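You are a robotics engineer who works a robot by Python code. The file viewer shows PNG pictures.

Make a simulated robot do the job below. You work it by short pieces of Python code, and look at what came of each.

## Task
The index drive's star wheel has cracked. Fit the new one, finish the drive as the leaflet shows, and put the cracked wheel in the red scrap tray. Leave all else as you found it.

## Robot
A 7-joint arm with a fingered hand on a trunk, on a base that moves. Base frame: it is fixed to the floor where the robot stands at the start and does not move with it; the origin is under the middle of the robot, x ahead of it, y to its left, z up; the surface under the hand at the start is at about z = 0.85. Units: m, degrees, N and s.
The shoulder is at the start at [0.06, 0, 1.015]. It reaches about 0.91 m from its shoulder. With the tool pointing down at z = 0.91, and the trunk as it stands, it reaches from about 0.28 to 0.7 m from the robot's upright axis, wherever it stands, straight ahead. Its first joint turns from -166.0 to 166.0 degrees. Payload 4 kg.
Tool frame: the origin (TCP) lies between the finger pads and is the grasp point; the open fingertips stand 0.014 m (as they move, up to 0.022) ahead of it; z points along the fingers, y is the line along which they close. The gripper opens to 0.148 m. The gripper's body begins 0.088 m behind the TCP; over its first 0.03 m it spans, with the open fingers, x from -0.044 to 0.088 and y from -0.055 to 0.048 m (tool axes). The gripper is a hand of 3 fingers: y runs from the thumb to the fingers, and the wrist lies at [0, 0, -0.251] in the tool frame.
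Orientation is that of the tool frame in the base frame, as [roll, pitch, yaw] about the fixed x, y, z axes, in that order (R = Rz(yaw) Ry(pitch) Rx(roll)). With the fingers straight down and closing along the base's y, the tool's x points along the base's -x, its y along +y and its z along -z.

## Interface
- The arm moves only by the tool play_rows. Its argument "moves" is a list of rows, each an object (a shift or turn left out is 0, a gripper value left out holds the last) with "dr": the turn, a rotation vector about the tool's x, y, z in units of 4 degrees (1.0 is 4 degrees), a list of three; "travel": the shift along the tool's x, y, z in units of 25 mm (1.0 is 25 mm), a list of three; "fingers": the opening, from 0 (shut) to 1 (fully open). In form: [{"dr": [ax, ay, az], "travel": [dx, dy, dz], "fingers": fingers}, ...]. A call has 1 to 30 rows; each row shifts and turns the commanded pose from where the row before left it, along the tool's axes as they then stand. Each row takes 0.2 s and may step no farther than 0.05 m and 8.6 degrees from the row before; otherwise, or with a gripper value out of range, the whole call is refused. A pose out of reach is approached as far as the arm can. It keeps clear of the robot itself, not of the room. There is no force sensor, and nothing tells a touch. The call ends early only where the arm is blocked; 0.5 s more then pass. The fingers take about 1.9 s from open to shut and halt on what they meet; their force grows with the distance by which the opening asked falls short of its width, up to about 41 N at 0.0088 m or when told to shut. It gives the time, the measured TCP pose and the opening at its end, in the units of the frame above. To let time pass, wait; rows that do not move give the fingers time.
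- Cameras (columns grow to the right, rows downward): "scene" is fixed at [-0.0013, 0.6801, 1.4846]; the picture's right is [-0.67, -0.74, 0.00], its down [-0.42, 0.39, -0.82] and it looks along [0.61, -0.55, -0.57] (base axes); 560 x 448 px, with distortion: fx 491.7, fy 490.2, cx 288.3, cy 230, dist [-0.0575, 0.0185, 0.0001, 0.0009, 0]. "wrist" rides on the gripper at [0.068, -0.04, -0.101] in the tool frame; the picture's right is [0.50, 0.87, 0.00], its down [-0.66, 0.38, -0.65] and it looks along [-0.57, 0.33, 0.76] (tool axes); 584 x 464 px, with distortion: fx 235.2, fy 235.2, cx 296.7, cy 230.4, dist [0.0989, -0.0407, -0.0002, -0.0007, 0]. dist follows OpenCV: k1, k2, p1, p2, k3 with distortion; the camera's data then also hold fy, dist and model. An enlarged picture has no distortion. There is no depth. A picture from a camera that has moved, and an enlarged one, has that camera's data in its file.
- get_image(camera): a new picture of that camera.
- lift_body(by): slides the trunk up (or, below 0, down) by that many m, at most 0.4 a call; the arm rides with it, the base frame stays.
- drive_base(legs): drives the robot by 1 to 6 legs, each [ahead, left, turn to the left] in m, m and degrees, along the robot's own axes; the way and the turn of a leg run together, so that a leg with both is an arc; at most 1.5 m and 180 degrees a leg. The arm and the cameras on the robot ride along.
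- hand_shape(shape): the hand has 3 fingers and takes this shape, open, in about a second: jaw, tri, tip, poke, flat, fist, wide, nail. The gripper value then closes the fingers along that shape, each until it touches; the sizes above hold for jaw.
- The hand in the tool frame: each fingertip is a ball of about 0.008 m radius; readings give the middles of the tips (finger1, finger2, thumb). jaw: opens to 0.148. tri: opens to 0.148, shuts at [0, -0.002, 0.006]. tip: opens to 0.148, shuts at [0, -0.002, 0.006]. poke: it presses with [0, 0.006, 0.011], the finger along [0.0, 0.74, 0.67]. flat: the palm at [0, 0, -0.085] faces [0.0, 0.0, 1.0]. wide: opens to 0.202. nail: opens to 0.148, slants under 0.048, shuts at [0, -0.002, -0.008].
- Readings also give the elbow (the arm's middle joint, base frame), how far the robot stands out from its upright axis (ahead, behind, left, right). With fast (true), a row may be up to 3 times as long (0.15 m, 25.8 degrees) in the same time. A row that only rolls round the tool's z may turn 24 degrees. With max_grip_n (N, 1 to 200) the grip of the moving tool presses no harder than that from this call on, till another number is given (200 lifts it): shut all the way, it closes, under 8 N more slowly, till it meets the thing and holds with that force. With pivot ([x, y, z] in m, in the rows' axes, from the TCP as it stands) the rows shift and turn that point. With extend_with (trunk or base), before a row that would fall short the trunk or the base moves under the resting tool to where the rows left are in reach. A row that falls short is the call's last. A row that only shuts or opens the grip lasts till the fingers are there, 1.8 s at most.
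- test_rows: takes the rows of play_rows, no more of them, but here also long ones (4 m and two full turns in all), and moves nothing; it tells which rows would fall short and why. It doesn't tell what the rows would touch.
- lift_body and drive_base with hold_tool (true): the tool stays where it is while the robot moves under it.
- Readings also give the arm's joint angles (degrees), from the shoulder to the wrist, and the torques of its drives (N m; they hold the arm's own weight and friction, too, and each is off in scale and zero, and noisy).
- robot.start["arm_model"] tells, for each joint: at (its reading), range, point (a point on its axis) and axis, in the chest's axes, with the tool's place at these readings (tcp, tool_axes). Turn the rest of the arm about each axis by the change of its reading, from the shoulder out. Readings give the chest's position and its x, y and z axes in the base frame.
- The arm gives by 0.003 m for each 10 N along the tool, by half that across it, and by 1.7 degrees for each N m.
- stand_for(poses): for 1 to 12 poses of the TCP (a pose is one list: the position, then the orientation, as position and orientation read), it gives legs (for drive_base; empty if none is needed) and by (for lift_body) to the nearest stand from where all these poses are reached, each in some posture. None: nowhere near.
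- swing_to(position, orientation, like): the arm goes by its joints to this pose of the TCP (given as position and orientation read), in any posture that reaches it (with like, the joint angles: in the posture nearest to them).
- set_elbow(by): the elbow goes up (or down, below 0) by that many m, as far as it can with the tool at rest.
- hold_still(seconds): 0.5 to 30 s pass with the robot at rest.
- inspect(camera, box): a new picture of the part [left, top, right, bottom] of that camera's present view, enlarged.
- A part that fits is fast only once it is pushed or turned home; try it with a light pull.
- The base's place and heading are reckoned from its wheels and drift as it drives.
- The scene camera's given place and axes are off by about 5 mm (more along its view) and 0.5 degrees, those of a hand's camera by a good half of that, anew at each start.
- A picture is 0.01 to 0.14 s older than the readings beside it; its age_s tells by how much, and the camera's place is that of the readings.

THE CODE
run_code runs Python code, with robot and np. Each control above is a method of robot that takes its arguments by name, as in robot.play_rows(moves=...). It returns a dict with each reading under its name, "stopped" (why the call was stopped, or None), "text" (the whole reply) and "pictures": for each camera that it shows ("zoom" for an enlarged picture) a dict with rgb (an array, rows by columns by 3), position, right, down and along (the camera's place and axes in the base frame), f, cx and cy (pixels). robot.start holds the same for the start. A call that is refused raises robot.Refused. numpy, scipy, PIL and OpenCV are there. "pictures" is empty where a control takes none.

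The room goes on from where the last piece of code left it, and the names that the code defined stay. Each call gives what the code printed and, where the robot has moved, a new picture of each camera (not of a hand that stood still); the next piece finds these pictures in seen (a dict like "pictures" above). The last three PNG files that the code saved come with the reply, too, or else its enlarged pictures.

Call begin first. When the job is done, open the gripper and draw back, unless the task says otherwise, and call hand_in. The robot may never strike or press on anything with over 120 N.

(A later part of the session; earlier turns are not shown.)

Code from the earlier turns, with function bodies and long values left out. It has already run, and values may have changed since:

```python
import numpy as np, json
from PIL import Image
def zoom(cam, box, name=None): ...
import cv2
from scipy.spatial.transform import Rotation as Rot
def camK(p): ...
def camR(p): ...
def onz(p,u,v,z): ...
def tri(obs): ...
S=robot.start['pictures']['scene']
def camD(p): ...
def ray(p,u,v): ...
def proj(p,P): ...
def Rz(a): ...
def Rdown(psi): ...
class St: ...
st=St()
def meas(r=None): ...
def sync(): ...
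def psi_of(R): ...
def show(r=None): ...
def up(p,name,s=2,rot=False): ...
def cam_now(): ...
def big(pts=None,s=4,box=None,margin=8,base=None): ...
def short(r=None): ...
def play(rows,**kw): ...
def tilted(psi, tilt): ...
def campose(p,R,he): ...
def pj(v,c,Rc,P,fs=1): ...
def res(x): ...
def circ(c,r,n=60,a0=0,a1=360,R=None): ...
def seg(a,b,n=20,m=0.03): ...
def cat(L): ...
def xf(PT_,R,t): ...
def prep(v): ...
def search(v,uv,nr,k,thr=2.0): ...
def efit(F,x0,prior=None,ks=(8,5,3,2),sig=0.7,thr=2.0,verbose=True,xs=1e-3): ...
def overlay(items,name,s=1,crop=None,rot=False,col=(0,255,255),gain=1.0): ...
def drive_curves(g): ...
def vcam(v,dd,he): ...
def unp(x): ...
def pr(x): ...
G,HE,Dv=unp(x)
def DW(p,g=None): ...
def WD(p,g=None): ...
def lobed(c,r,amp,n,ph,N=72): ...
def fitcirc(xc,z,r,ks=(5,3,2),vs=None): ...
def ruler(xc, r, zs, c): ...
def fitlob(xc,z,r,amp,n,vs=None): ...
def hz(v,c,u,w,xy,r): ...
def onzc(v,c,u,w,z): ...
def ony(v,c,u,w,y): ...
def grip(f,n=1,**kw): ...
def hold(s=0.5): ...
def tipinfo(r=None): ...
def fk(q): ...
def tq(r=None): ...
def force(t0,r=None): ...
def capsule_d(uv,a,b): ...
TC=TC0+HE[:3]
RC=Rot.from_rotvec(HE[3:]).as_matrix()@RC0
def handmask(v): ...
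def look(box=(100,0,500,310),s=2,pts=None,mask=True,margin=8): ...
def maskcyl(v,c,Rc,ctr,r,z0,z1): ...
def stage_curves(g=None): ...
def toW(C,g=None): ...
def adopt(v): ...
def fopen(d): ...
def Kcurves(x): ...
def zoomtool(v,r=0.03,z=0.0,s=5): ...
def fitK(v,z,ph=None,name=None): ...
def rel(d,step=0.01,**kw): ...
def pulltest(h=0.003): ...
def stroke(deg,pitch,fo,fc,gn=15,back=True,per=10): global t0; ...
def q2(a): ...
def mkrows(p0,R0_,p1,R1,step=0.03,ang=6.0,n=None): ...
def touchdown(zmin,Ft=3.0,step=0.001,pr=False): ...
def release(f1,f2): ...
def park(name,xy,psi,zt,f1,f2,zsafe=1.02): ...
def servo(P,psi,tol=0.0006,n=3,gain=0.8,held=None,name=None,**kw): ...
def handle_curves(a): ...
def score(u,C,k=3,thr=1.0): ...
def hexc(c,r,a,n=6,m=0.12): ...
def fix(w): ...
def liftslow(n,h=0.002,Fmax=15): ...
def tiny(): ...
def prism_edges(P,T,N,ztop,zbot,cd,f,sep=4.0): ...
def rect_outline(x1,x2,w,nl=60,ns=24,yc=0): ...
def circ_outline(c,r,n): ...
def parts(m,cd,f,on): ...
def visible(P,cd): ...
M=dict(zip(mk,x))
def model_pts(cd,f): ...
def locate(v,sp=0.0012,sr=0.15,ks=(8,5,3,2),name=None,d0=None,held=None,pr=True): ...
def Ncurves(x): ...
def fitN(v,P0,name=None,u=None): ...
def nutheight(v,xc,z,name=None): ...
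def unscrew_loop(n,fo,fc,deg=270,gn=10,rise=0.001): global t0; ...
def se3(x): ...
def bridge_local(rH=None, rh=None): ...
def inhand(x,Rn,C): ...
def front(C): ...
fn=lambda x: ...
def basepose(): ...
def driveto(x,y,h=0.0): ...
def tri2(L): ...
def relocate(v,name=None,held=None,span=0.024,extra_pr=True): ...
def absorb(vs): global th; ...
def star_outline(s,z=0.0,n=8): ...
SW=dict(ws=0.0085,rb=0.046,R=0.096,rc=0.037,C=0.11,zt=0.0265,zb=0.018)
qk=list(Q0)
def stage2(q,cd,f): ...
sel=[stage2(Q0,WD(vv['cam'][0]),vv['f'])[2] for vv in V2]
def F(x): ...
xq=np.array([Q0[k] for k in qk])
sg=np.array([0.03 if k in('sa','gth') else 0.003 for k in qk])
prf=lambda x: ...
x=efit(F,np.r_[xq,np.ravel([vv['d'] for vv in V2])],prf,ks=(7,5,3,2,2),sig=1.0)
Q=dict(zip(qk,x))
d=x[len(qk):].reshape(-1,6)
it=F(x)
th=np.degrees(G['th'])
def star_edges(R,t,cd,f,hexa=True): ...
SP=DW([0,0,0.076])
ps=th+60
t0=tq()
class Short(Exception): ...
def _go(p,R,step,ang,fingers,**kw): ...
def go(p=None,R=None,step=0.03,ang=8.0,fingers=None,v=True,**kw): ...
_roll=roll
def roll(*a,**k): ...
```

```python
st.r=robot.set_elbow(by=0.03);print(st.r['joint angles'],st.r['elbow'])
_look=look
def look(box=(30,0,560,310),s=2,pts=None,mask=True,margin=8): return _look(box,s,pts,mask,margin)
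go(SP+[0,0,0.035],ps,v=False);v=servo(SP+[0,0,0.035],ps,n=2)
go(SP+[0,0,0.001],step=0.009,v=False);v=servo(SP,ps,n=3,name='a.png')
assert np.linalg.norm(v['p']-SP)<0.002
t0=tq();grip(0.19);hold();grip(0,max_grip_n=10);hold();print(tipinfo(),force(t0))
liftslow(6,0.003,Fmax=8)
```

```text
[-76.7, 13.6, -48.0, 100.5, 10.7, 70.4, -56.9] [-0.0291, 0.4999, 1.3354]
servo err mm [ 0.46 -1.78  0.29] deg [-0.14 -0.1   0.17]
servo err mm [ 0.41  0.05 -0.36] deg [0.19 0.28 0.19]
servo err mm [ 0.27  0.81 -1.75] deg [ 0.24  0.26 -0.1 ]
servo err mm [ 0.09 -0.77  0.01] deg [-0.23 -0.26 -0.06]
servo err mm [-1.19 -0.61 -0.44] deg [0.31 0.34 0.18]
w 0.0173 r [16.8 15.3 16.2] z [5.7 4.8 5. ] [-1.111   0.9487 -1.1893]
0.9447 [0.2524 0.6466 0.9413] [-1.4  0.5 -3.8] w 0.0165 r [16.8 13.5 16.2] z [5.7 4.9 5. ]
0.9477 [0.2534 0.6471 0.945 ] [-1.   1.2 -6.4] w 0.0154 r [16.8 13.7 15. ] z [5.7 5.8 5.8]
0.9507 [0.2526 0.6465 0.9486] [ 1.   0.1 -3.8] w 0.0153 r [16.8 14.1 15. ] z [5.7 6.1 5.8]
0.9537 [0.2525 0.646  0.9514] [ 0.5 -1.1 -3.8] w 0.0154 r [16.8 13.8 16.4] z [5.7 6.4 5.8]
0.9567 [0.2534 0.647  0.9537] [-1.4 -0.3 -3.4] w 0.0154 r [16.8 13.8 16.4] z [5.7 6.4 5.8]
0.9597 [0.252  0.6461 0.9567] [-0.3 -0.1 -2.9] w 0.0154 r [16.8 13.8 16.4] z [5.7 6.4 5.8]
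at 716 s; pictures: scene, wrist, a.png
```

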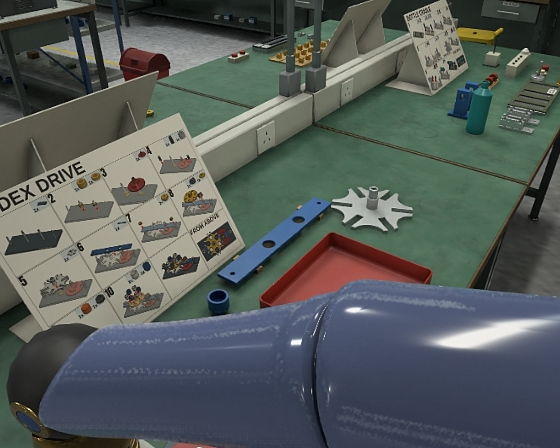

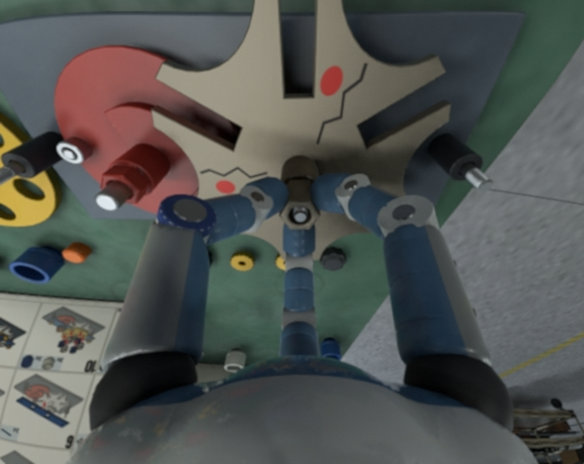

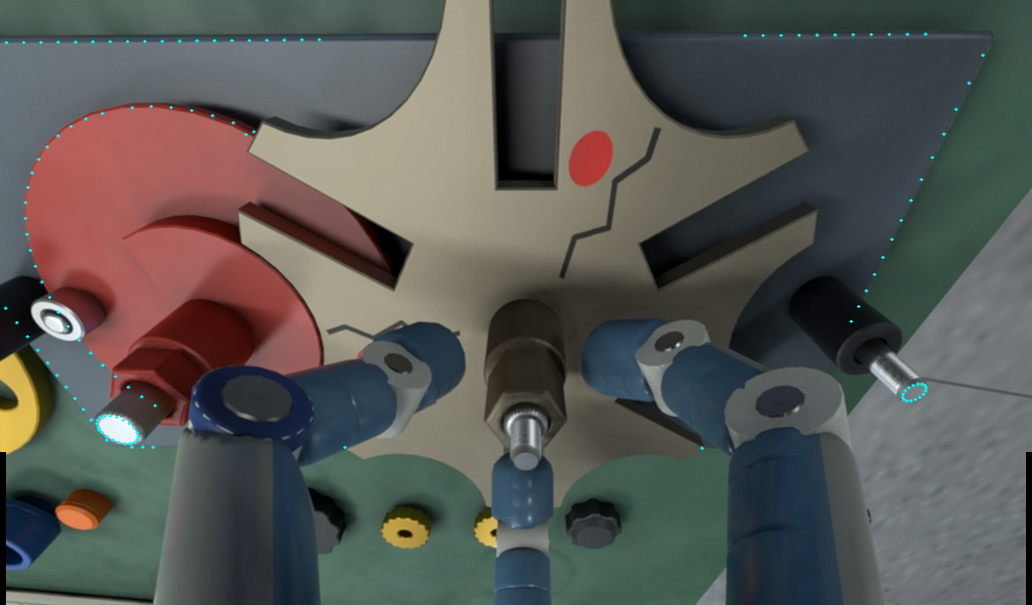

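```python
liftslow(7,0.006,Fmax=8);liftslow(3,0.009,Fmax=8);hold()
st.on['star']=False
RnS=Rdown(ps).T@Rz(th+30)
def star_in_hand(u,x0,Rn,ks=(16,10,5,3,2),name=None):
    R0_=Rn@Rot.from_rotvec(x0[3:6]).as_matrix();C=star_edges(R0_,x0[:3],TC,u['f'])
    x=efit(lambda x:[(u,TC,RC,*inhand(x,Rn,C))],x0,ks=ks);print('in hand',x[:3]*1e3,np.degrees(x[3:6]))
    if name: overlay([(u,TC,RC,inhand(x,Rn,C)[0])],name,1.0,gain=1.3)
    return x
u=look(s=2.5)
xS=star_in_hand(u,np.r_[0,0,0.076-SW['zt'],0,0,0],RnS,name='a.png')
def maskstar(x,Rn):
    def f(v,c,Rc):
        o=star_outline(SW,n=4)[0];R=Rn@Rot.from_rotvec(x[3:6]).as_matrix();m=np.zeros(v['ok'].shape,np.uint8)
        for i in range(6):
            a=np.radians(60*i)
            ws,rb,Rr=SW['ws'],SW['rb'],SW['R']
            arc=circ([SW['C']*np.cos(np.pi/6),SW['C']*0.5,0],SW['rc'],10,210-57,210+57)[0][::-1]
            poly=np.vstack([[0,0,0],[rb,0,0],[rb,ws,0],[Rr,ws,0],arc,np.array([Rr,-ws,0])@Rz(60).T,np.array([rb,-ws,0])@Rz(60).T,np.array([rb,0,0])@Rz(60).T])@Rz(60*i).T
            for z in(0,-0.005,-0.0095): cv2.fillPoly(m,[pj(v,TC,RC,(poly+[0,0,z])@R.T+x[:3]).astype(np.int32)],1)
        hub=np.vstack([circ([0,0,z],0.0135,16)[0] for z in(0,0.052)])@R.T+x[:3];cv2.fillConvexPoly(m,cv2.convexHull(pj(v,TC,RC,hub).astype(np.int32)),1)
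        v['ok'][cv2.dilate(m,np.ones((11,11),np.uint8))>0]=0
    return f
v=locate(u,held=maskstar(xS,RnS),name='b.png')
def part_pose(v,x,Rn):
    R=v['R']@Rn@Rot.from_rotvec(x[3:6]).as_matrix();t=v['p']+v['R']@x[:3];return R,t
R_,t_=part_pose(v,xS,RnS);print(WD(t_),R_[:,2],np.degrees(np.arctan2(R_[1,0],R_[0,0]))-th)
```

```text
0.9657 [0.2522 0.6462 0.9638] [ 1.8  0.  -0.7] w 0.0154 r [16.8 13.8 16.4] z [5.7 6.4 5.8]
0.9717 [0.2517 0.6462 0.9701] [ 2.5 -0.9 -0.7] w 0.0153 r [16.8 13.8 16.4] z [5.7 6.4 5.8]
0.9777 [0.2515 0.648  0.9759] [-0.  -2.2  1.4] w 0.0153 r [16.8 13.8 16.4] z [5.7 6.4 5.8]
0.9837 [0.2522 0.6463 0.9821] [ 0.6 -1.8 -0. ] w 0.0153 r [16.8 13.8 16.4] z [5.7 6.4 5.8]
0.9897 [0.2526 0.6465 0.9898] [-0.4 -1.9  0.9] w 0.0154 r [16.8 15.  16.4] z [5.7 5.8 5.8]
0.9957 [0.2514 0.6481 0.9948] [-0.7 -2.6  1.5] w 0.0154 r [16.8 15.  16.4] z [5.7 5.8 5.8]
1.0017 [0.2511 0.648  1.0023] [ 0.3 -2.6  0. ] w 0.0154 r [16.8 15.  16.4] z [5.7 5.8 5.8]
1.0107 [0.2504 0.6456 1.0088] [-1.2  0.1  1.4] w 0.0152 r [16.8 14.3 16.4] z [5.7 5.9 5.8]
1.0197 [0.2528 0.6467 1.0196] [-1.2 -0.4  1.8] w 0.0152 r [16.8 14.3 16.4] z [5.7 5.9 5.8]
1.0287 [0.2517 0.6478 1.0271] [-1.2 -0.5  1.1] w 0.0152 r [16.8 14.3 16.4] z [5.7 5.9 5.8]
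edges 163/318, med |r| 0.48 px
in hand [ 0.676  -0.1654 50.0423] [ 0.288  -0.1426  0.896 ]
edges 160/306, med |r| 0.65 px
seen-read [0.9 0.8 0.3] [-0.15  0.36 -0.19] sd [0.18 0.19 0.12] | seen-cmd [ 0.01  0.14 -0.83] [-0.    0.22  0.06]
[-0.0008  0.0004  0.1126] [-0.0072  0.0029  1.    ] 30.777298783445083
at 722 s; pictures: scene, wrist, a.png, b.png
```

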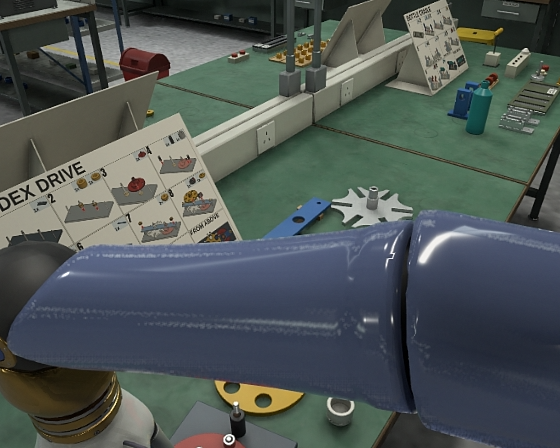

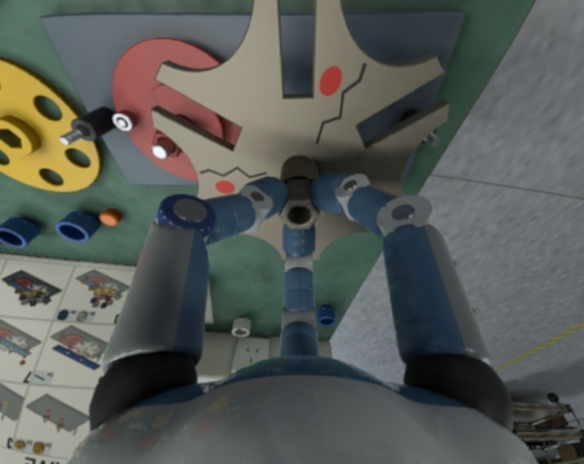

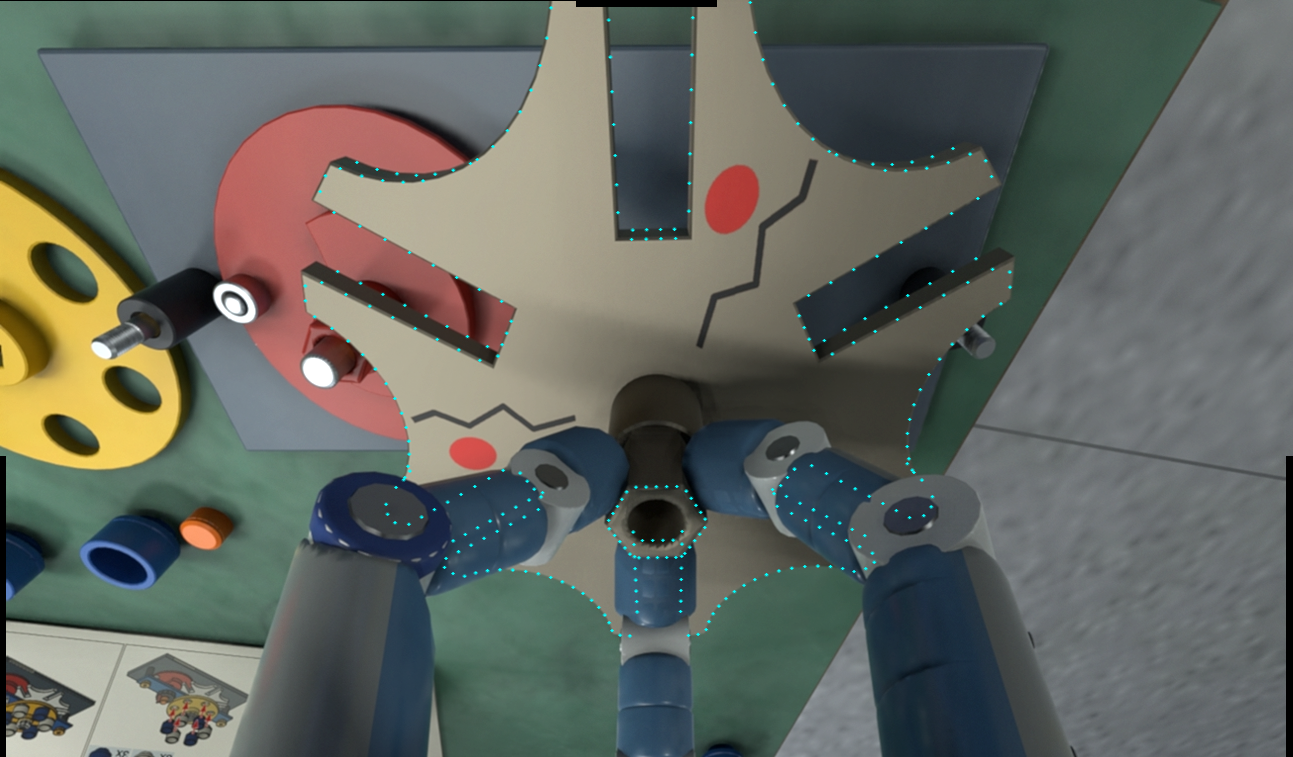

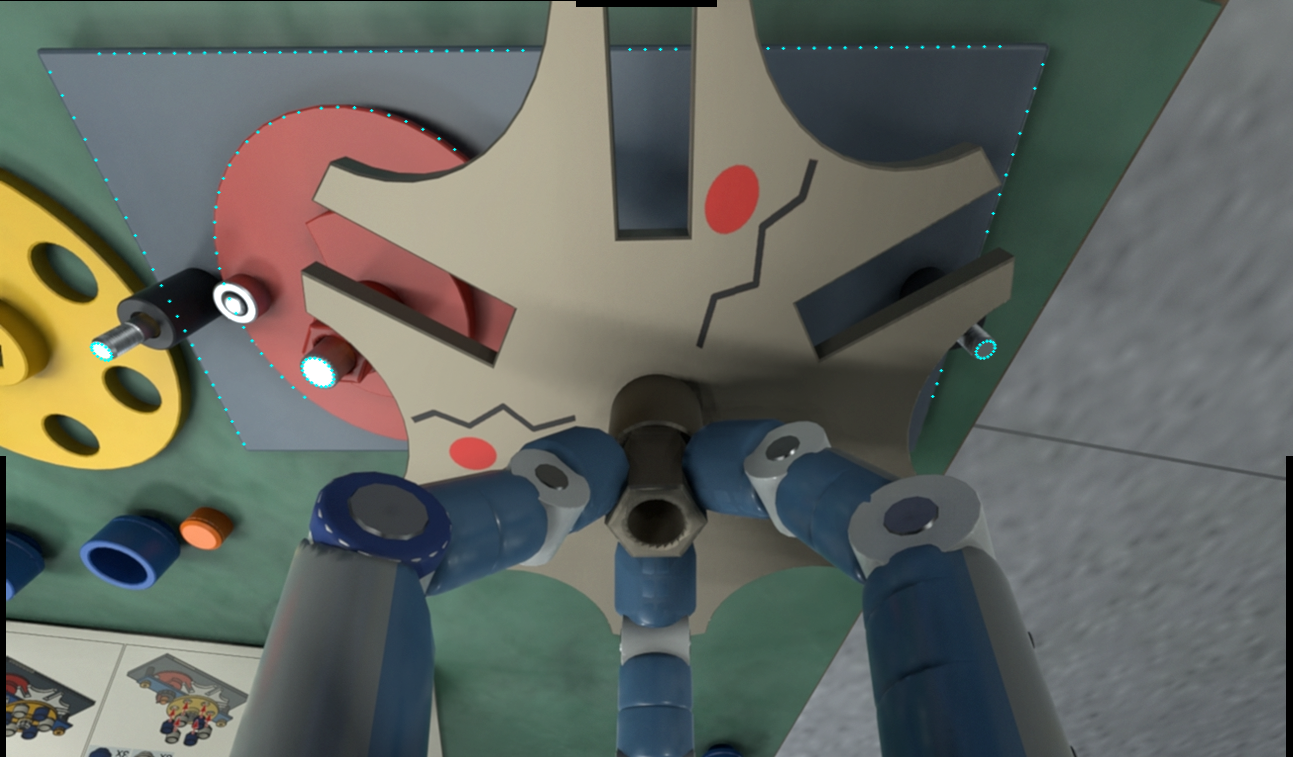

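```python
adopt(v);go(st.p+[0,0,0.02],step=0.01,v=False)
go([0.36,0.40,1.045],-10,step=0.02,v=False);go([0.405,0.14,1.02],-17,step=0.02);hold()
u=look(box=(0,0,584,350),s=1.6,mask=False);Image.fromarray(u['rgb']).save('a.png');c=campose(u['pm'],u['Rm'],HE)
print(st.r['joint angles'],tipinfo())
```

```text
t 729.1 p [0.4061 0.1403 1.018 ] psi -16.8 z [-0.0007  0.0038 -1.    ] err mm [ 1.   0.3 -2. ] w 0.0154 stop None
[5.5, 43.7, -48.9, 58.6, 31.7, 89.5, -118.8] w 0.0152 r [16.3 14.3 16.4] z [7.1 5.9 5.8]
at 730 s; pictures: scene, wrist, a.png
```

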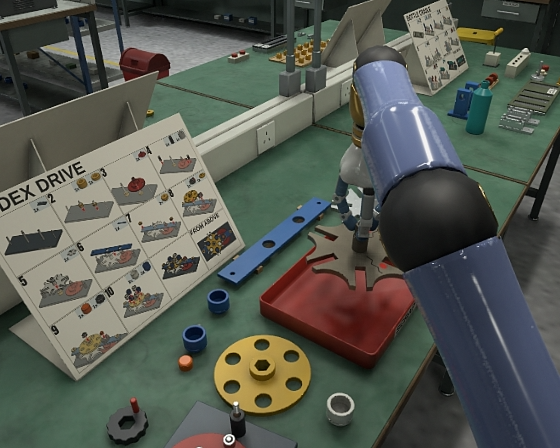

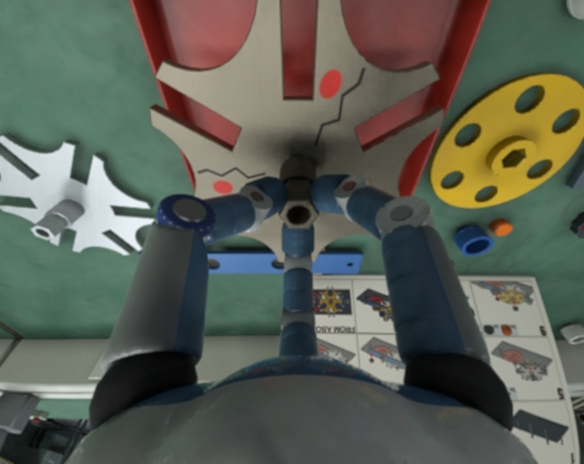

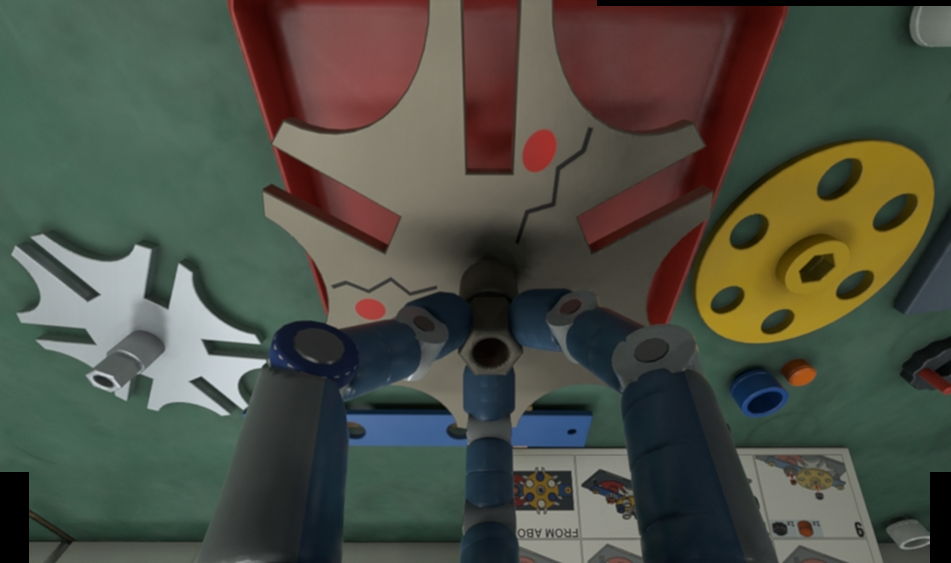

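```python
for a in[(229,3),(272,148),(786,8),(668,322)]: print(onzc(u,c,*a,0.885))
dW=onzc(u,c,817,268,0.8735);nW=onzc(u,c,103,381,0.851+0.0607);print('dial',dW,'new wheel',nW)
dS=onz(S,263,364.5,0.8735);nS=onz(S,373.7,188.5,0.851+0.0607);print(dS,nS)
tS=np.array([onz(S,a,b,0.885) for a,b in[(333,232),(433,270),(375,357),(259,298)]]);print(tS,tS.mean(0))
off=0.5*((dW-dS)+(nW-nS));TCn=tS.mean(0)+off;print('tray centre',TCn,off)
```

```text
[0.339 0.005 0.885]
[0.3943 0.0157 0.885 ]
[0.2844 0.2493 0.885 ]
[0.4469 0.2864 0.885 ]
dial [0.389  0.3723 0.8735] new wheel [ 0.576  -0.1178  0.9117]
[0.3993 0.3691 0.8735] [ 0.5955 -0.1303  0.9117]
[[ 0.5633  0.0386  0.885 ]
 [ 0.3472 -0.0111  0.885 ]
 [ 0.2855  0.2366  0.885 ]
 [ 0.5111  0.2843  0.885 ]] [0.4268 0.1371 0.885 ]
tray centre [0.4119 0.145  0.885 ] [-0.0149  0.0079  0.    ]
at 730 s; pictures: none, as the robot has not moved
```

```python
go([0.411,0.1496,0.96],-47,step=0.012,ang=4)
hit=touchdown(0.925,Ft=3.0,step=0.003)
if not hit:
    go([0.411,0.1496,0.921],step=0.004,v=False);touchdown(0.905,Ft=4.0)
    release(0.17,0.27);rel([0,0,0.02],step=0.007);rel([0,0,0.07],step=0.02)
hold();up(zoom('scene',[240,210,450,380]),'b.png',1.5)
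```

```text
t 731.7 p [0.4115 0.1492 0.9566] psi -46.7 z [ 0.0038  0.0036 -1.    ] err mm [ 0.5 -0.4 -3.4] w 0.0149 stop None
no touch, cmd 0.9240 read 0.9209
touch at cmd 0.9140 read 0.9140 [-1.3 -0.8  4.5]
at 748 s; pictures: scene, wrist, b.png
```

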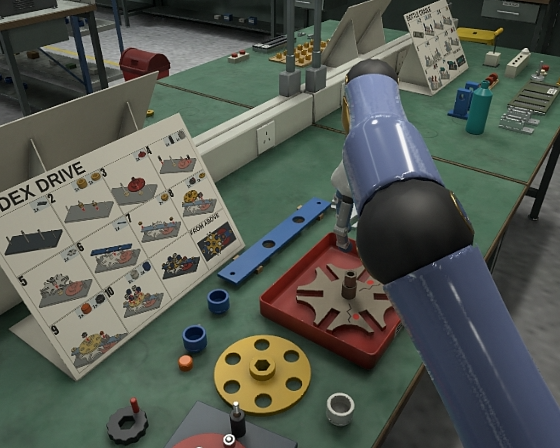

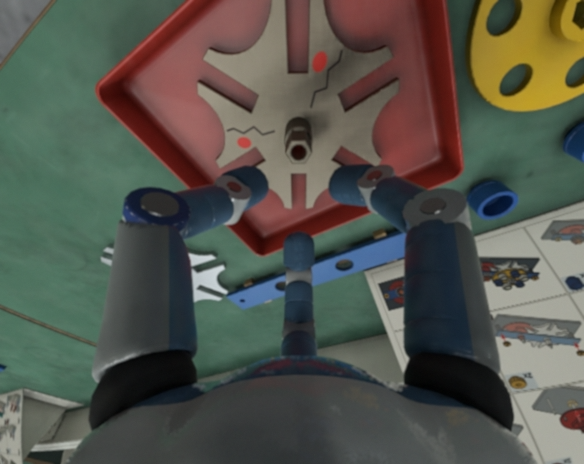

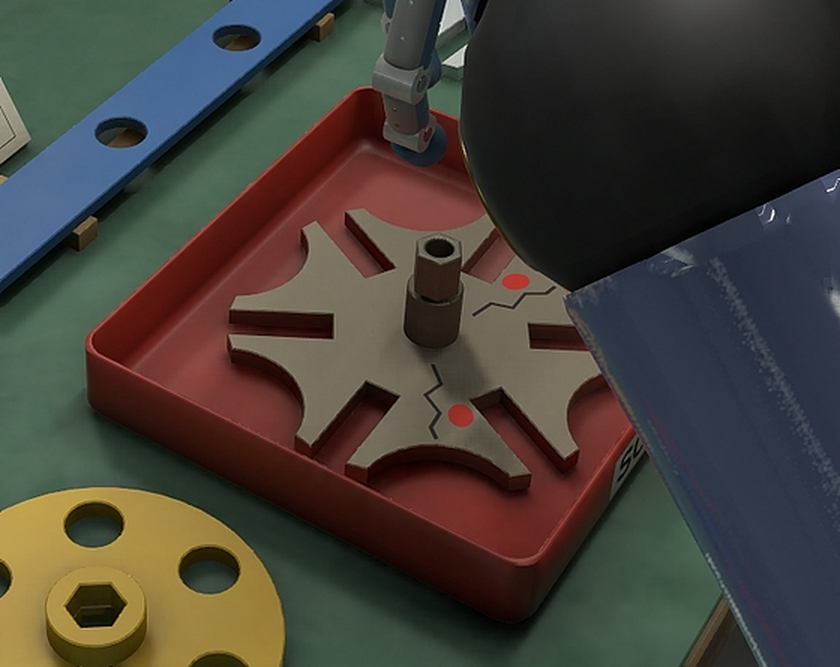

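```python
go([0.36,0.30,1.05],-30,v=False,fingers=1.0)
V3=[]
for P,psi in [(DW([0.04,-0.01,0.15]),-7),(DW([-0.01,0.0,0.15]),-67),(DW([0.0,0.02,0.15]),-127),(DW([0.05,0.02,0.15]),-187),(DW([0.08,0.0,0.15]),53),(DW([0.0,0.0,0.13]),-7)]:
    go(P,psi,v=False);hold();vv=locate(look(box=(30,0,560,310),s=3));V3.append(vv)
print(st.r['joint angles'])
locate(V3[0],name='a.png');locate(V3[3],name='b.png')
```

```text
edges 225/306, med |r| 0.39 px
seen-read [-0.6  1.3  1. ] [-0.25 -0.    0.02] sd [0.14 0.12 0.08] | seen-cmd [-3.9  -1.59 -0.4 ] [ 0.03 -0.23  0.01]
edges 270/321, med |r| 0.54 px
seen-read [ 0.9 -0.6  2. ] [0.21 0.07 0.03] sd [0.11 0.11 0.09] | seen-cmd [-0.94  0.6   1.99] [0.44 0.07 0.21]
edges 272/321, med |r| 0.42 px
seen-read [ 1.3 -0.1  0.6] [-0.02  0.06  0.09] sd [0.12 0.11 0.09] | seen-cmd [-0.1  -0.77  1.12] [ 0.19 -0.33  0.38]
edges 235/306, med |r| 0.27 px
seen-read [-0.1  0.4  1. ] [-0.09 -0.13  0.02] sd [0.11 0.1  0.07] | seen-cmd [-0.78 -2.04  0.07] [ 0.09 -0.34  0.11]
edges 245/306, med |r| 0.52 px
seen-read [-0.3  1.   0.5] [-0.18  0.1   0.03] sd [0.11 0.09 0.09] | seen-cmd [-1.53  0.58  0.15] [ 0.23 -0.19  0.22]
edges 219/316, med |r| 0.71 px
seen-read [0.5 1.6 2.1] [-0.16  0.22 -0.21] sd [0.14 0.14 0.09] | seen-cmd [-0.47  0.35 -0.03] [ 0.1  -0.2   0.38]
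[-74.5, 13.8, -45.0, 102.9, 10.4, 67.1, -57.2]
edges 225/306, med |r| 0.39 px
seen-read [-0.6  1.3  1. ] [-0.25 -0.    0.02] sd [0.14 0.12 0.08] | seen-cmd [  2.44 -42.21  19.62] [ 0.03 -0.23  0.01]
edges 235/306, med |r| 0.27 px
seen-read [-0.1  0.4  1. ] [-0.09 -0.13  0.02] sd [0.11 0.1  0.07] | seen-cmd [ 37.12 -40.41  19.84] [   0.57    0.11 -179.89]
at 770 s; pictures: scene, wrist, a.png, b.png
```

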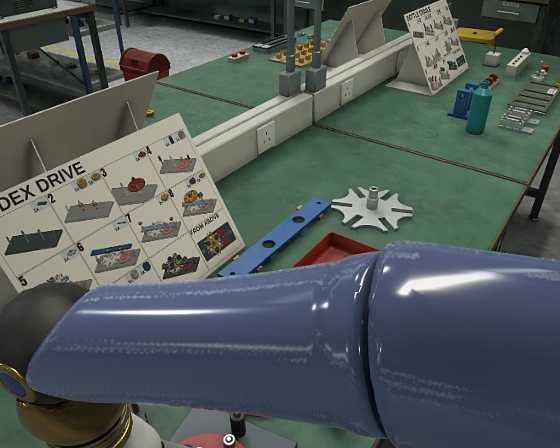

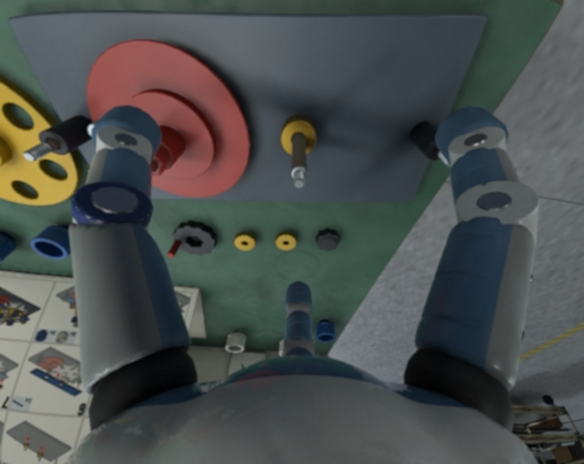

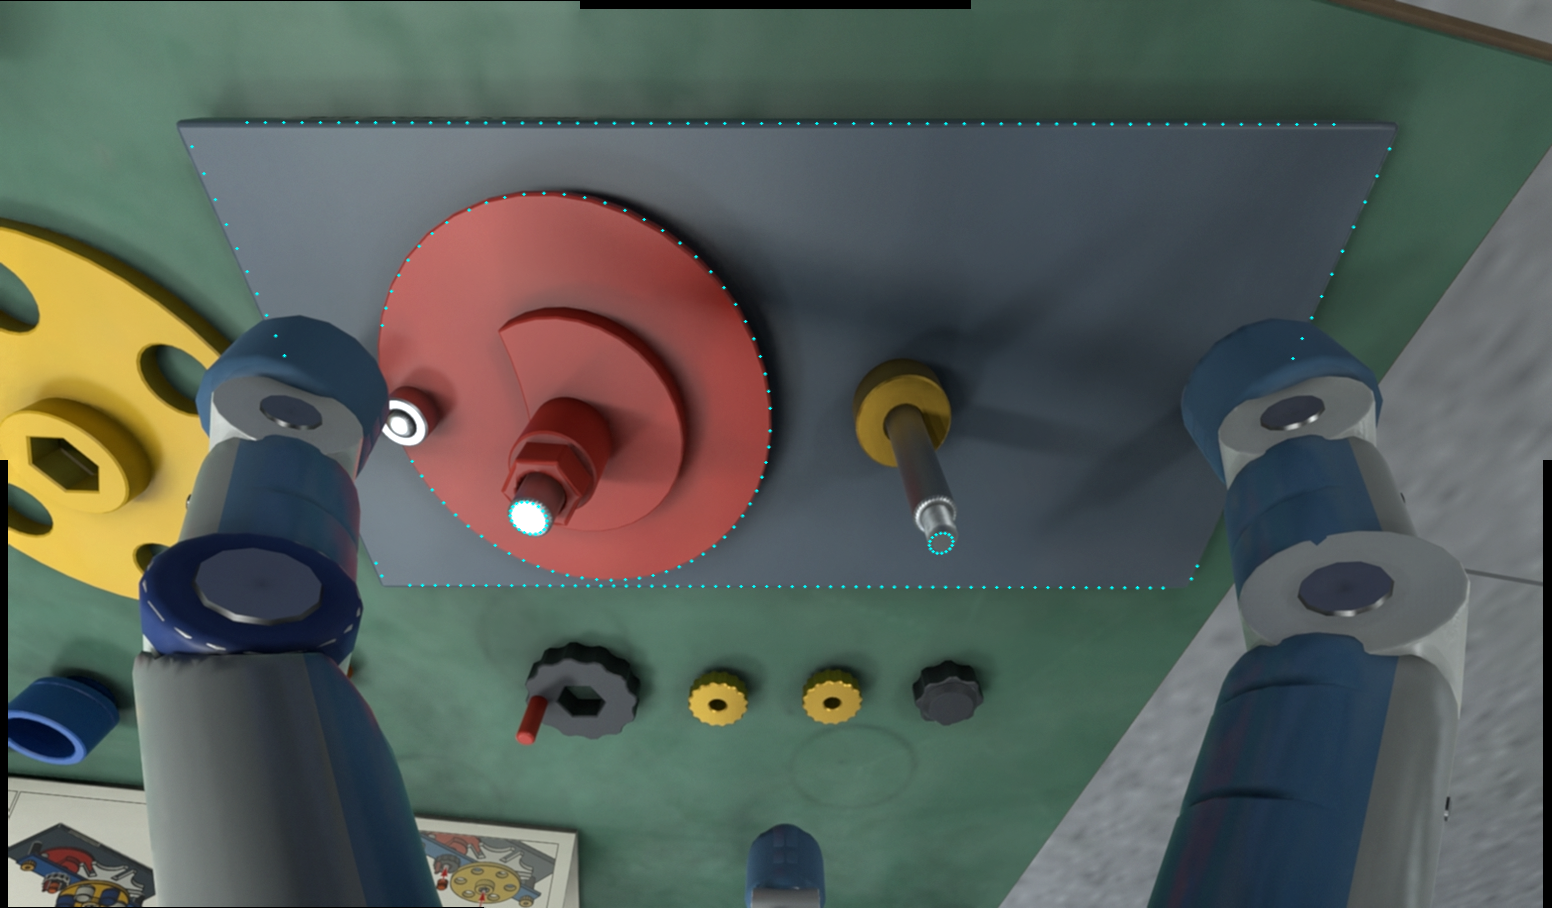

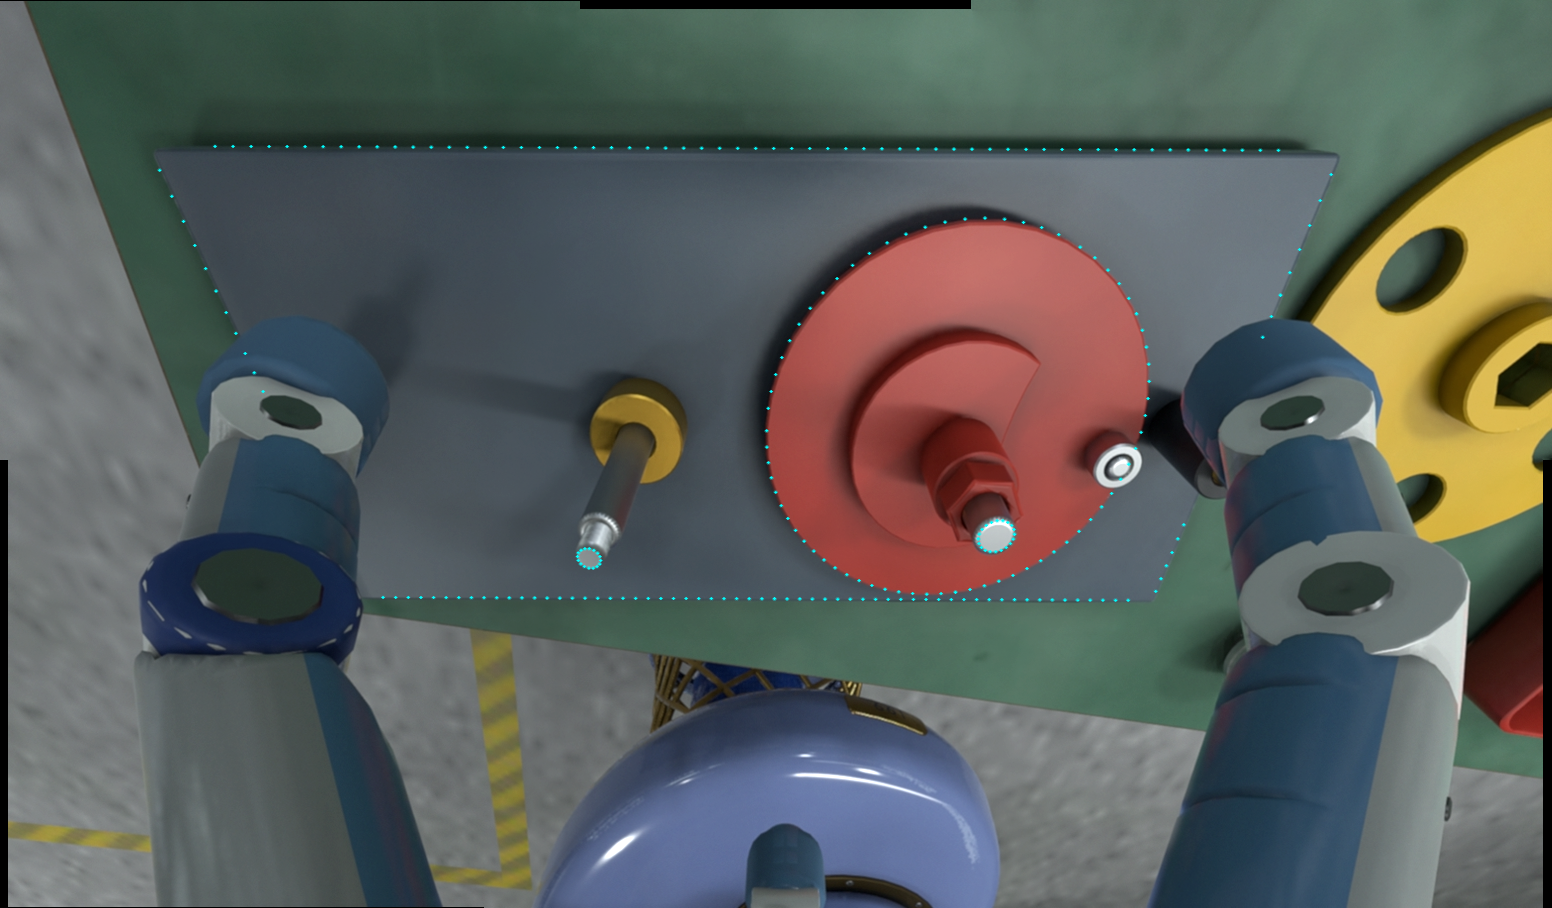

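```python
def prism_edges(P,T,N,ztop,zbot,cd,f,sep=4.0,strict=False):
    Pt=P.copy();Pt[:,2]=ztop;Pb=P.copy();Pb[:,2]=zbot
    d=cd-Pt;face=(d[:,:2]*N[:,:2]).sum(1)>0
    px=f*(ztop-zbot)*(d[:,:2]*N[:,:2]).sum(1)/(d**2).sum(1)
    if strict: top=~face|(px>9)|(px<1.0);bot=np.zeros(len(P),bool)
    else: top=~face|(px>sep);bot=face
    return np.r_[Pt,Pb],np.r_[T,T],np.r_[top,bot]
def parts(m,cd,f,on):
    L=[prism_edges(*rect_outline(m['xp1'],m['xp2'],m['wp'],80,40),m['zpt'],m['zpb'],cd,f,strict=True),prism_edges(*circ_outline([m.get('xr',G['xO']),m.get('yr',0)],m['Rr'],90),m['zrt'],m['zrb'],cd,f)]
    if on['bridge']: L.append(prism_edges(*rect_outline(m['xb1'],m['xb2'],m['wb'],60,8),m['zbt'],m['zbb'],cd,f))
    if on['dial']: L.append(prism_edges(*circ_outline([0,0],m['Rd'],80),m['zdt'],m['zdb'],cd,f))
    return np.vstack([l[0] for l in L]),np.vstack([l[1] for l in L]),np.concatenate([l[2] for l in L])
M.update(xr=0.1097,yr=0.0,yp=0.0)
Q0=dict(xp1=M['xp1'],xp2=M['xp2'],wp=M['wp'],Rr=M['Rr'],zrt=M['zrt'],zrb=M['zrb'],xr=0.1097,yr=0,zS=G['zS'],rS=G['rS'],xO=G['xO'],zD=G['zD'],rD=G['rD'],xN1=G['xN1'],xN2=G['xN2'],zN=G['zN'],rN=G['rN'],gx=G['ox'],gy=G['oy'],gth=G['th'],zsp=0.019,rsp=0.0135,xsp=0,ysp=0)
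qk=list(Q0)
def stage3(q,cd,f):
    m=dict(M);m.update({k:q[k] for k in q if k in M});P,T,k=parts(m,cd,f,st.on);k&=visible(P,cd)
    E=cat([circ([0,0,q['zS']],q['rS'],24),circ([q['xO'],0,q['zD']],q['rD'],24),circ([q['xN1'],0,q['zN']],q['rN'],24),circ([q['xN2'],0,q['zN']],q['rN'],24),circ([q['xsp'],q['ysp'],q['zsp']],q['rsp'],24)])
    return np.vstack([P,E[0]]),np.vstack([T,E[1]]),np.r_[k,np.ones(len(E[0]),bool)]
sel=[stage3(Q0,WD(vv['cam'][0]),vv['f'])[2] for vv in V3]
def F(x):
    q=dict(zip(qk,x));d=x[len(qk):].reshape(-1,6);o=[];g=dict(G);g.update(ox=q['gx'],oy=q['gy'],th=q['gth'])
    for vv,dd,k in zip(V3,d,sel):
        P,T,_=stage3(q,WD(vv['cam'][0]),vv['f']);o.append((vv,*vcam(vv,dd,HE),*toW((P[k],T[k]),g)))
    return o
xq=np.array([Q0[k] for k in qk]);sg=np.array([0.03 if k in('gth',) else 0.0003 if k in('wp','xp1','xp2') else 0.002 for k in qk])
prf=lambda x:np.r_[(x[:len(qk)]-xq)/sg,((x[len(qk):].reshape(-1,6)-[0,0,0.0005,0,0,0])/np.r_[[0.0007]*3,[np.radians(0.12)]*3]).ravel()]
x=efit(F,np.r_[xq,np.ravel([vv['d'] for vv in V3])],prf,ks=(7,5,3,2,2),sig=1.0)
Q3=dict(zip(qk,x));print({k:round(float(a),4) for k,a in Q3.items()});d=x[len(qk):].reshape(-1,6);print(np.c_[d[:,:3]*1e3,np.degrees(d[:,3:])])
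it=F(x);overlay([it[5]],'a.png',1.0,gain=1.3)
```

```text
Traceback (most recent call last):
  File "code73", line 15, in <module>
    Q0=dict(xp1=M['xp1'],xp2=M['xp2'],wp=M['wp'],Rr=M['Rr'],zrt=M['zrt'],zrb=M['zrb'],xr=0.1097,yr=0,zS=G['zS'],rS=G['rS'],xO=G['xO'],zD=G['zD'],rD=G['rD'],xN1=G['xN1'],xN2=G['xN2'],zN=G['zN'],rN=G['rN'],gx=G['ox'],gy=G['oy'],gth=G['th'],zsp=0.019,rsp=0.0135,xsp=0,ysp=0)
                                                                                                                   ~^^^^^^
KeyError: 'rS'
at 770 s; pictures: none, as the robot has not moved
```

```python
G['rS']=0.003
Q0=dict(xp1=M['xp1'],xp2=M['xp2'],wp=M['wp'],Rr=M['Rr'],zrt=M['zrt'],zrb=M['zrb'],xr=0.1097,yr=0,zS=G['zS'],rS=G['rS'],xO=G['xO'],zD=G['zD'],rD=G['rD'],xN1=G['xN1'],xN2=G['xN2'],zN=G['zN'],rN=G['rN'],gx=G['ox'],gy=G['oy'],gth=G['th'],zsp=0.019,rsp=0.0135,xsp=0,ysp=0)
qk=list(Q0)
def stage3(q,cd,f):
    m=dict(M);m.update({k:q[k] for k in q if k in M});P,T,k=parts(m,cd,f,st.on);k&=visible(P,cd)
    E=cat([circ([0,0,q['zS']],q['rS'],24),circ([q['xO'],0,q['zD']],q['rD'],24),circ([q['xN1'],0,q['zN']],q['rN'],24),circ([q['xN2'],0,q['zN']],q['rN'],24),circ([q['xsp'],q['ysp'],q['zsp']],q['rsp'],24)])
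    return np.vstack([P,E[0]]),np.vstack([T,E[1]]),np.r_[k,np.ones(len(E[0]),bool)]
sel=[stage3(Q0,WD(vv['cam'][0]),vv['f'])[2] for vv in V3]
def F(x):
    q=dict(zip(qk,x));d=x[len(qk):].reshape(-1,6);o=[];g=dict(G);g.update(ox=q['gx'],oy=q['gy'],th=q['gth'])
    for vv,dd,k in zip(V3,d,sel):
        P,T,_=stage3(q,WD(vv['cam'][0]),vv['f']);o.append((vv,*vcam(vv,dd,HE),*toW((P[k],T[k]),g)))
    return o
xq=np.array([Q0[k] for k in qk]);sg=np.array([0.03 if k in('gth',) else 0.0003 if k in('wp','xp1','xp2') else 0.002 for k in qk])
prf=lambda x:np.r_[(x[:len(qk)]-xq)/sg,((x[len(qk):].reshape(-1,6)-[0,0,0.0005,0,0,0])/np.r_[[0.0007]*3,[np.radians(0.12)]*3]).ravel()]
x=efit(F,np.r_[xq,np.ravel([vv['d'] for vv in V3])],prf,ks=(7,5,3,2,2),sig=1.0)
Q3=dict(zip(qk,x));print({k:round(float(a),4) for k,a in Q3.items()});d=x[len(qk):].reshape(-1,6);print(np.c_[d[:,:3]*1e3,np.degrees(d[:,3:])])
it=F(x);overlay([it[5]],'a.png',0.9,gain=1.3)
```

```text
edges 2011/2592, med |r| 0.32 px
{'xp1': 0.2134, 'xp2': -0.1337, 'wp': 0.0785, 'Rr': 0.0646, 'zrt': 0.0157, 'zrb': 0.0098, 'xr': 0.1103, 'yr': -0.0003, 'zS': 0.094, 'rS': 0.003, 'xO': 0.1104, 'zD': 0.0819, 'rD': 0.0049, 'xN1': 0.1951, 'xN2': -0.1142, 'zN': 0.064, 'rN': 0.0031, 'gx': 0.2516, 'gy': 0.6472, 'gth': -1.1733, 'zsp': 0.0165, 'rsp': 0.0158, 'xsp': 0.0003, 'ysp': -0.0001}
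[[-0.6468  0.1082  0.0673 -0.0009  0.0196  0.1552]
 [ 0.2899 -0.6859  0.9669  0.0999 -0.0602  0.0155]
 [ 0.963  -0.203  -0.3082 -0.1595  0.1014  0.1287]
 [ 0.3233  0.0348  1.0244 -0.0901 -0.0172 -0.0332]
 [-0.9383 -0.1055  0.0928 -0.0843  0.0006 -0.106 ]
 [ 0.0714  0.8864  0.9126 -0.1904 -0.0212 -0.1112]]
at 770 s; pictures: a.png
```

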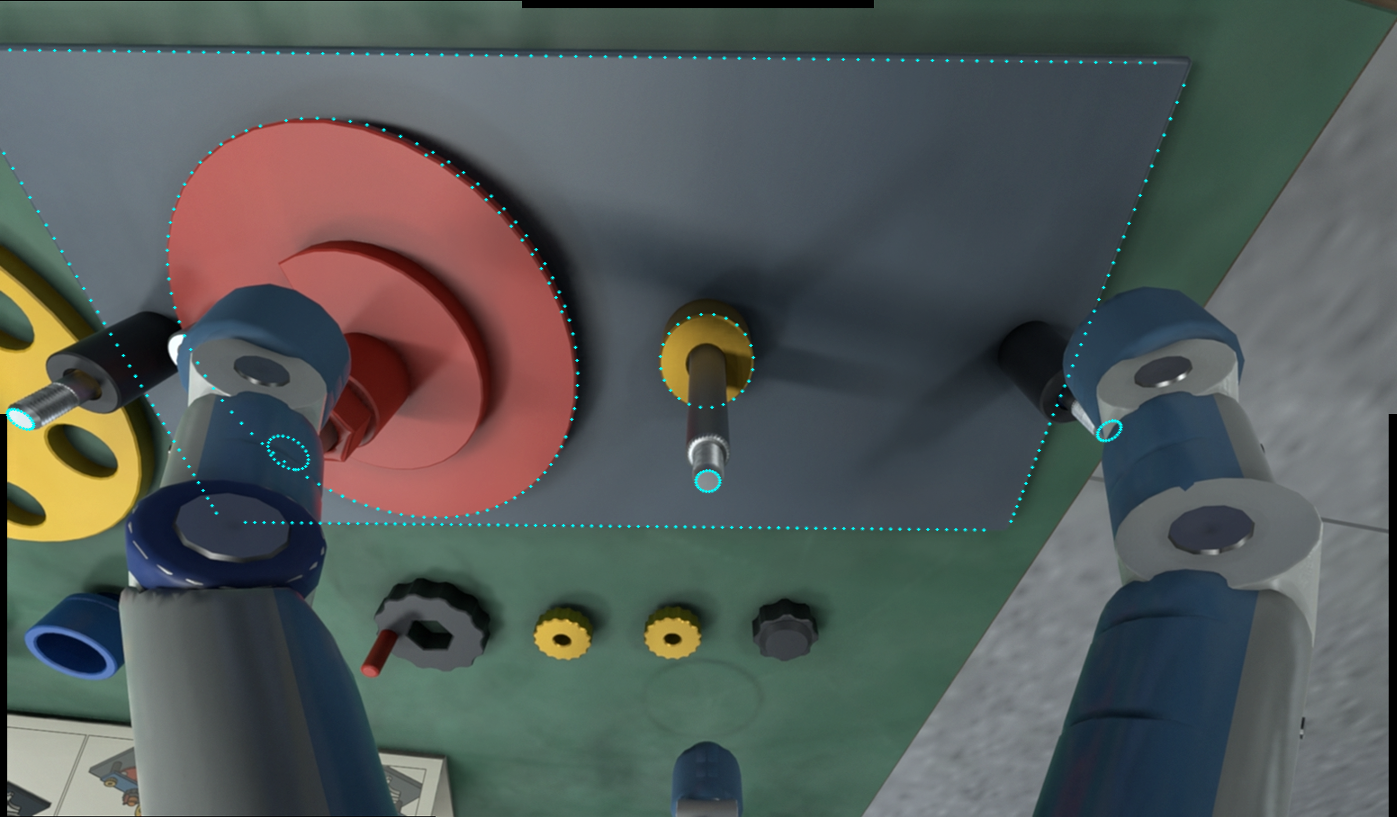

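```python
dz=0.00105
M.update(xp1=Q3['xp1'],xp2=Q3['xp2'],wp=Q3['wp'],zpt=M['zpt']+dz,Rr=Q3['Rr'],zrt=Q3['zrt']+dz,zrb=Q3['zrb']+dz,xr=Q3['xr'],yr=Q3['yr'])
G.update(zS=Q3['zS']+dz,xO=Q3['xO'],zD=Q3['zD']+dz,rD=Q3['rD'],xN1=Q3['xN1'],xN2=Q3['xN2'],zN=Q3['zN']+dz,rN=Q3['rN'],ox=Q3['gx'],oy=Q3['gy'],th=Q3['gth'],oz=0.8643);th=np.degrees(G['th'])
for vv in V3[:2]+V3[-1:]: locate(vv)
A_pose=basepose()
go([0.27,0.50,1.08],-20,v=False)
driveto(-0.025,0.02,0.0)
go([0.55,-0.125,1.01],-17,fingers=0.6);hold()
u=look(s=2.5);c=campose(u['pm'],u['Rm'],HE);u['cam']=c;Image.fromarray(u['rgb']).save('a.png')
```

```text
edges 228/318, med |r| 0.30 px
seen-read [-0.7  0.1  0.1] [0.01 0.01 0.18] sd [0.11 0.12 0.07] | seen-cmd [  2.36 -43.43  18.74] [ 0.29 -0.21  0.17]
edges 356/420, med |r| 0.31 px
seen-read [ 0.3 -0.7  1. ] [ 0.11 -0.06  0.01] sd [0.1  0.1  0.08] | seen-cmd [-5.34  9.68 21.02] [  0.35   0.11 -59.8 ]
edges 311/413, med |r| 0.35 px
seen-read [0.  1.  0.9] [-0.21 -0.05 -0.14] sd [0.09 0.08 0.05] | seen-cmd [-0.91 -0.23 -1.18] [ 0.05 -0.47  0.46]
base [-0.0206  0.0253 -0.1   ] None [0.3898 0.1168 1.0788]
t 777.5 p [ 0.5537 -0.1279  1.0088] psi -16.9 z [-0.0067  0.002  -1.    ] err mm [ 3.7 -2.9 -1.3] w 0.0884 stop None
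at 778 s; pictures: scene, wrist, a.png
```

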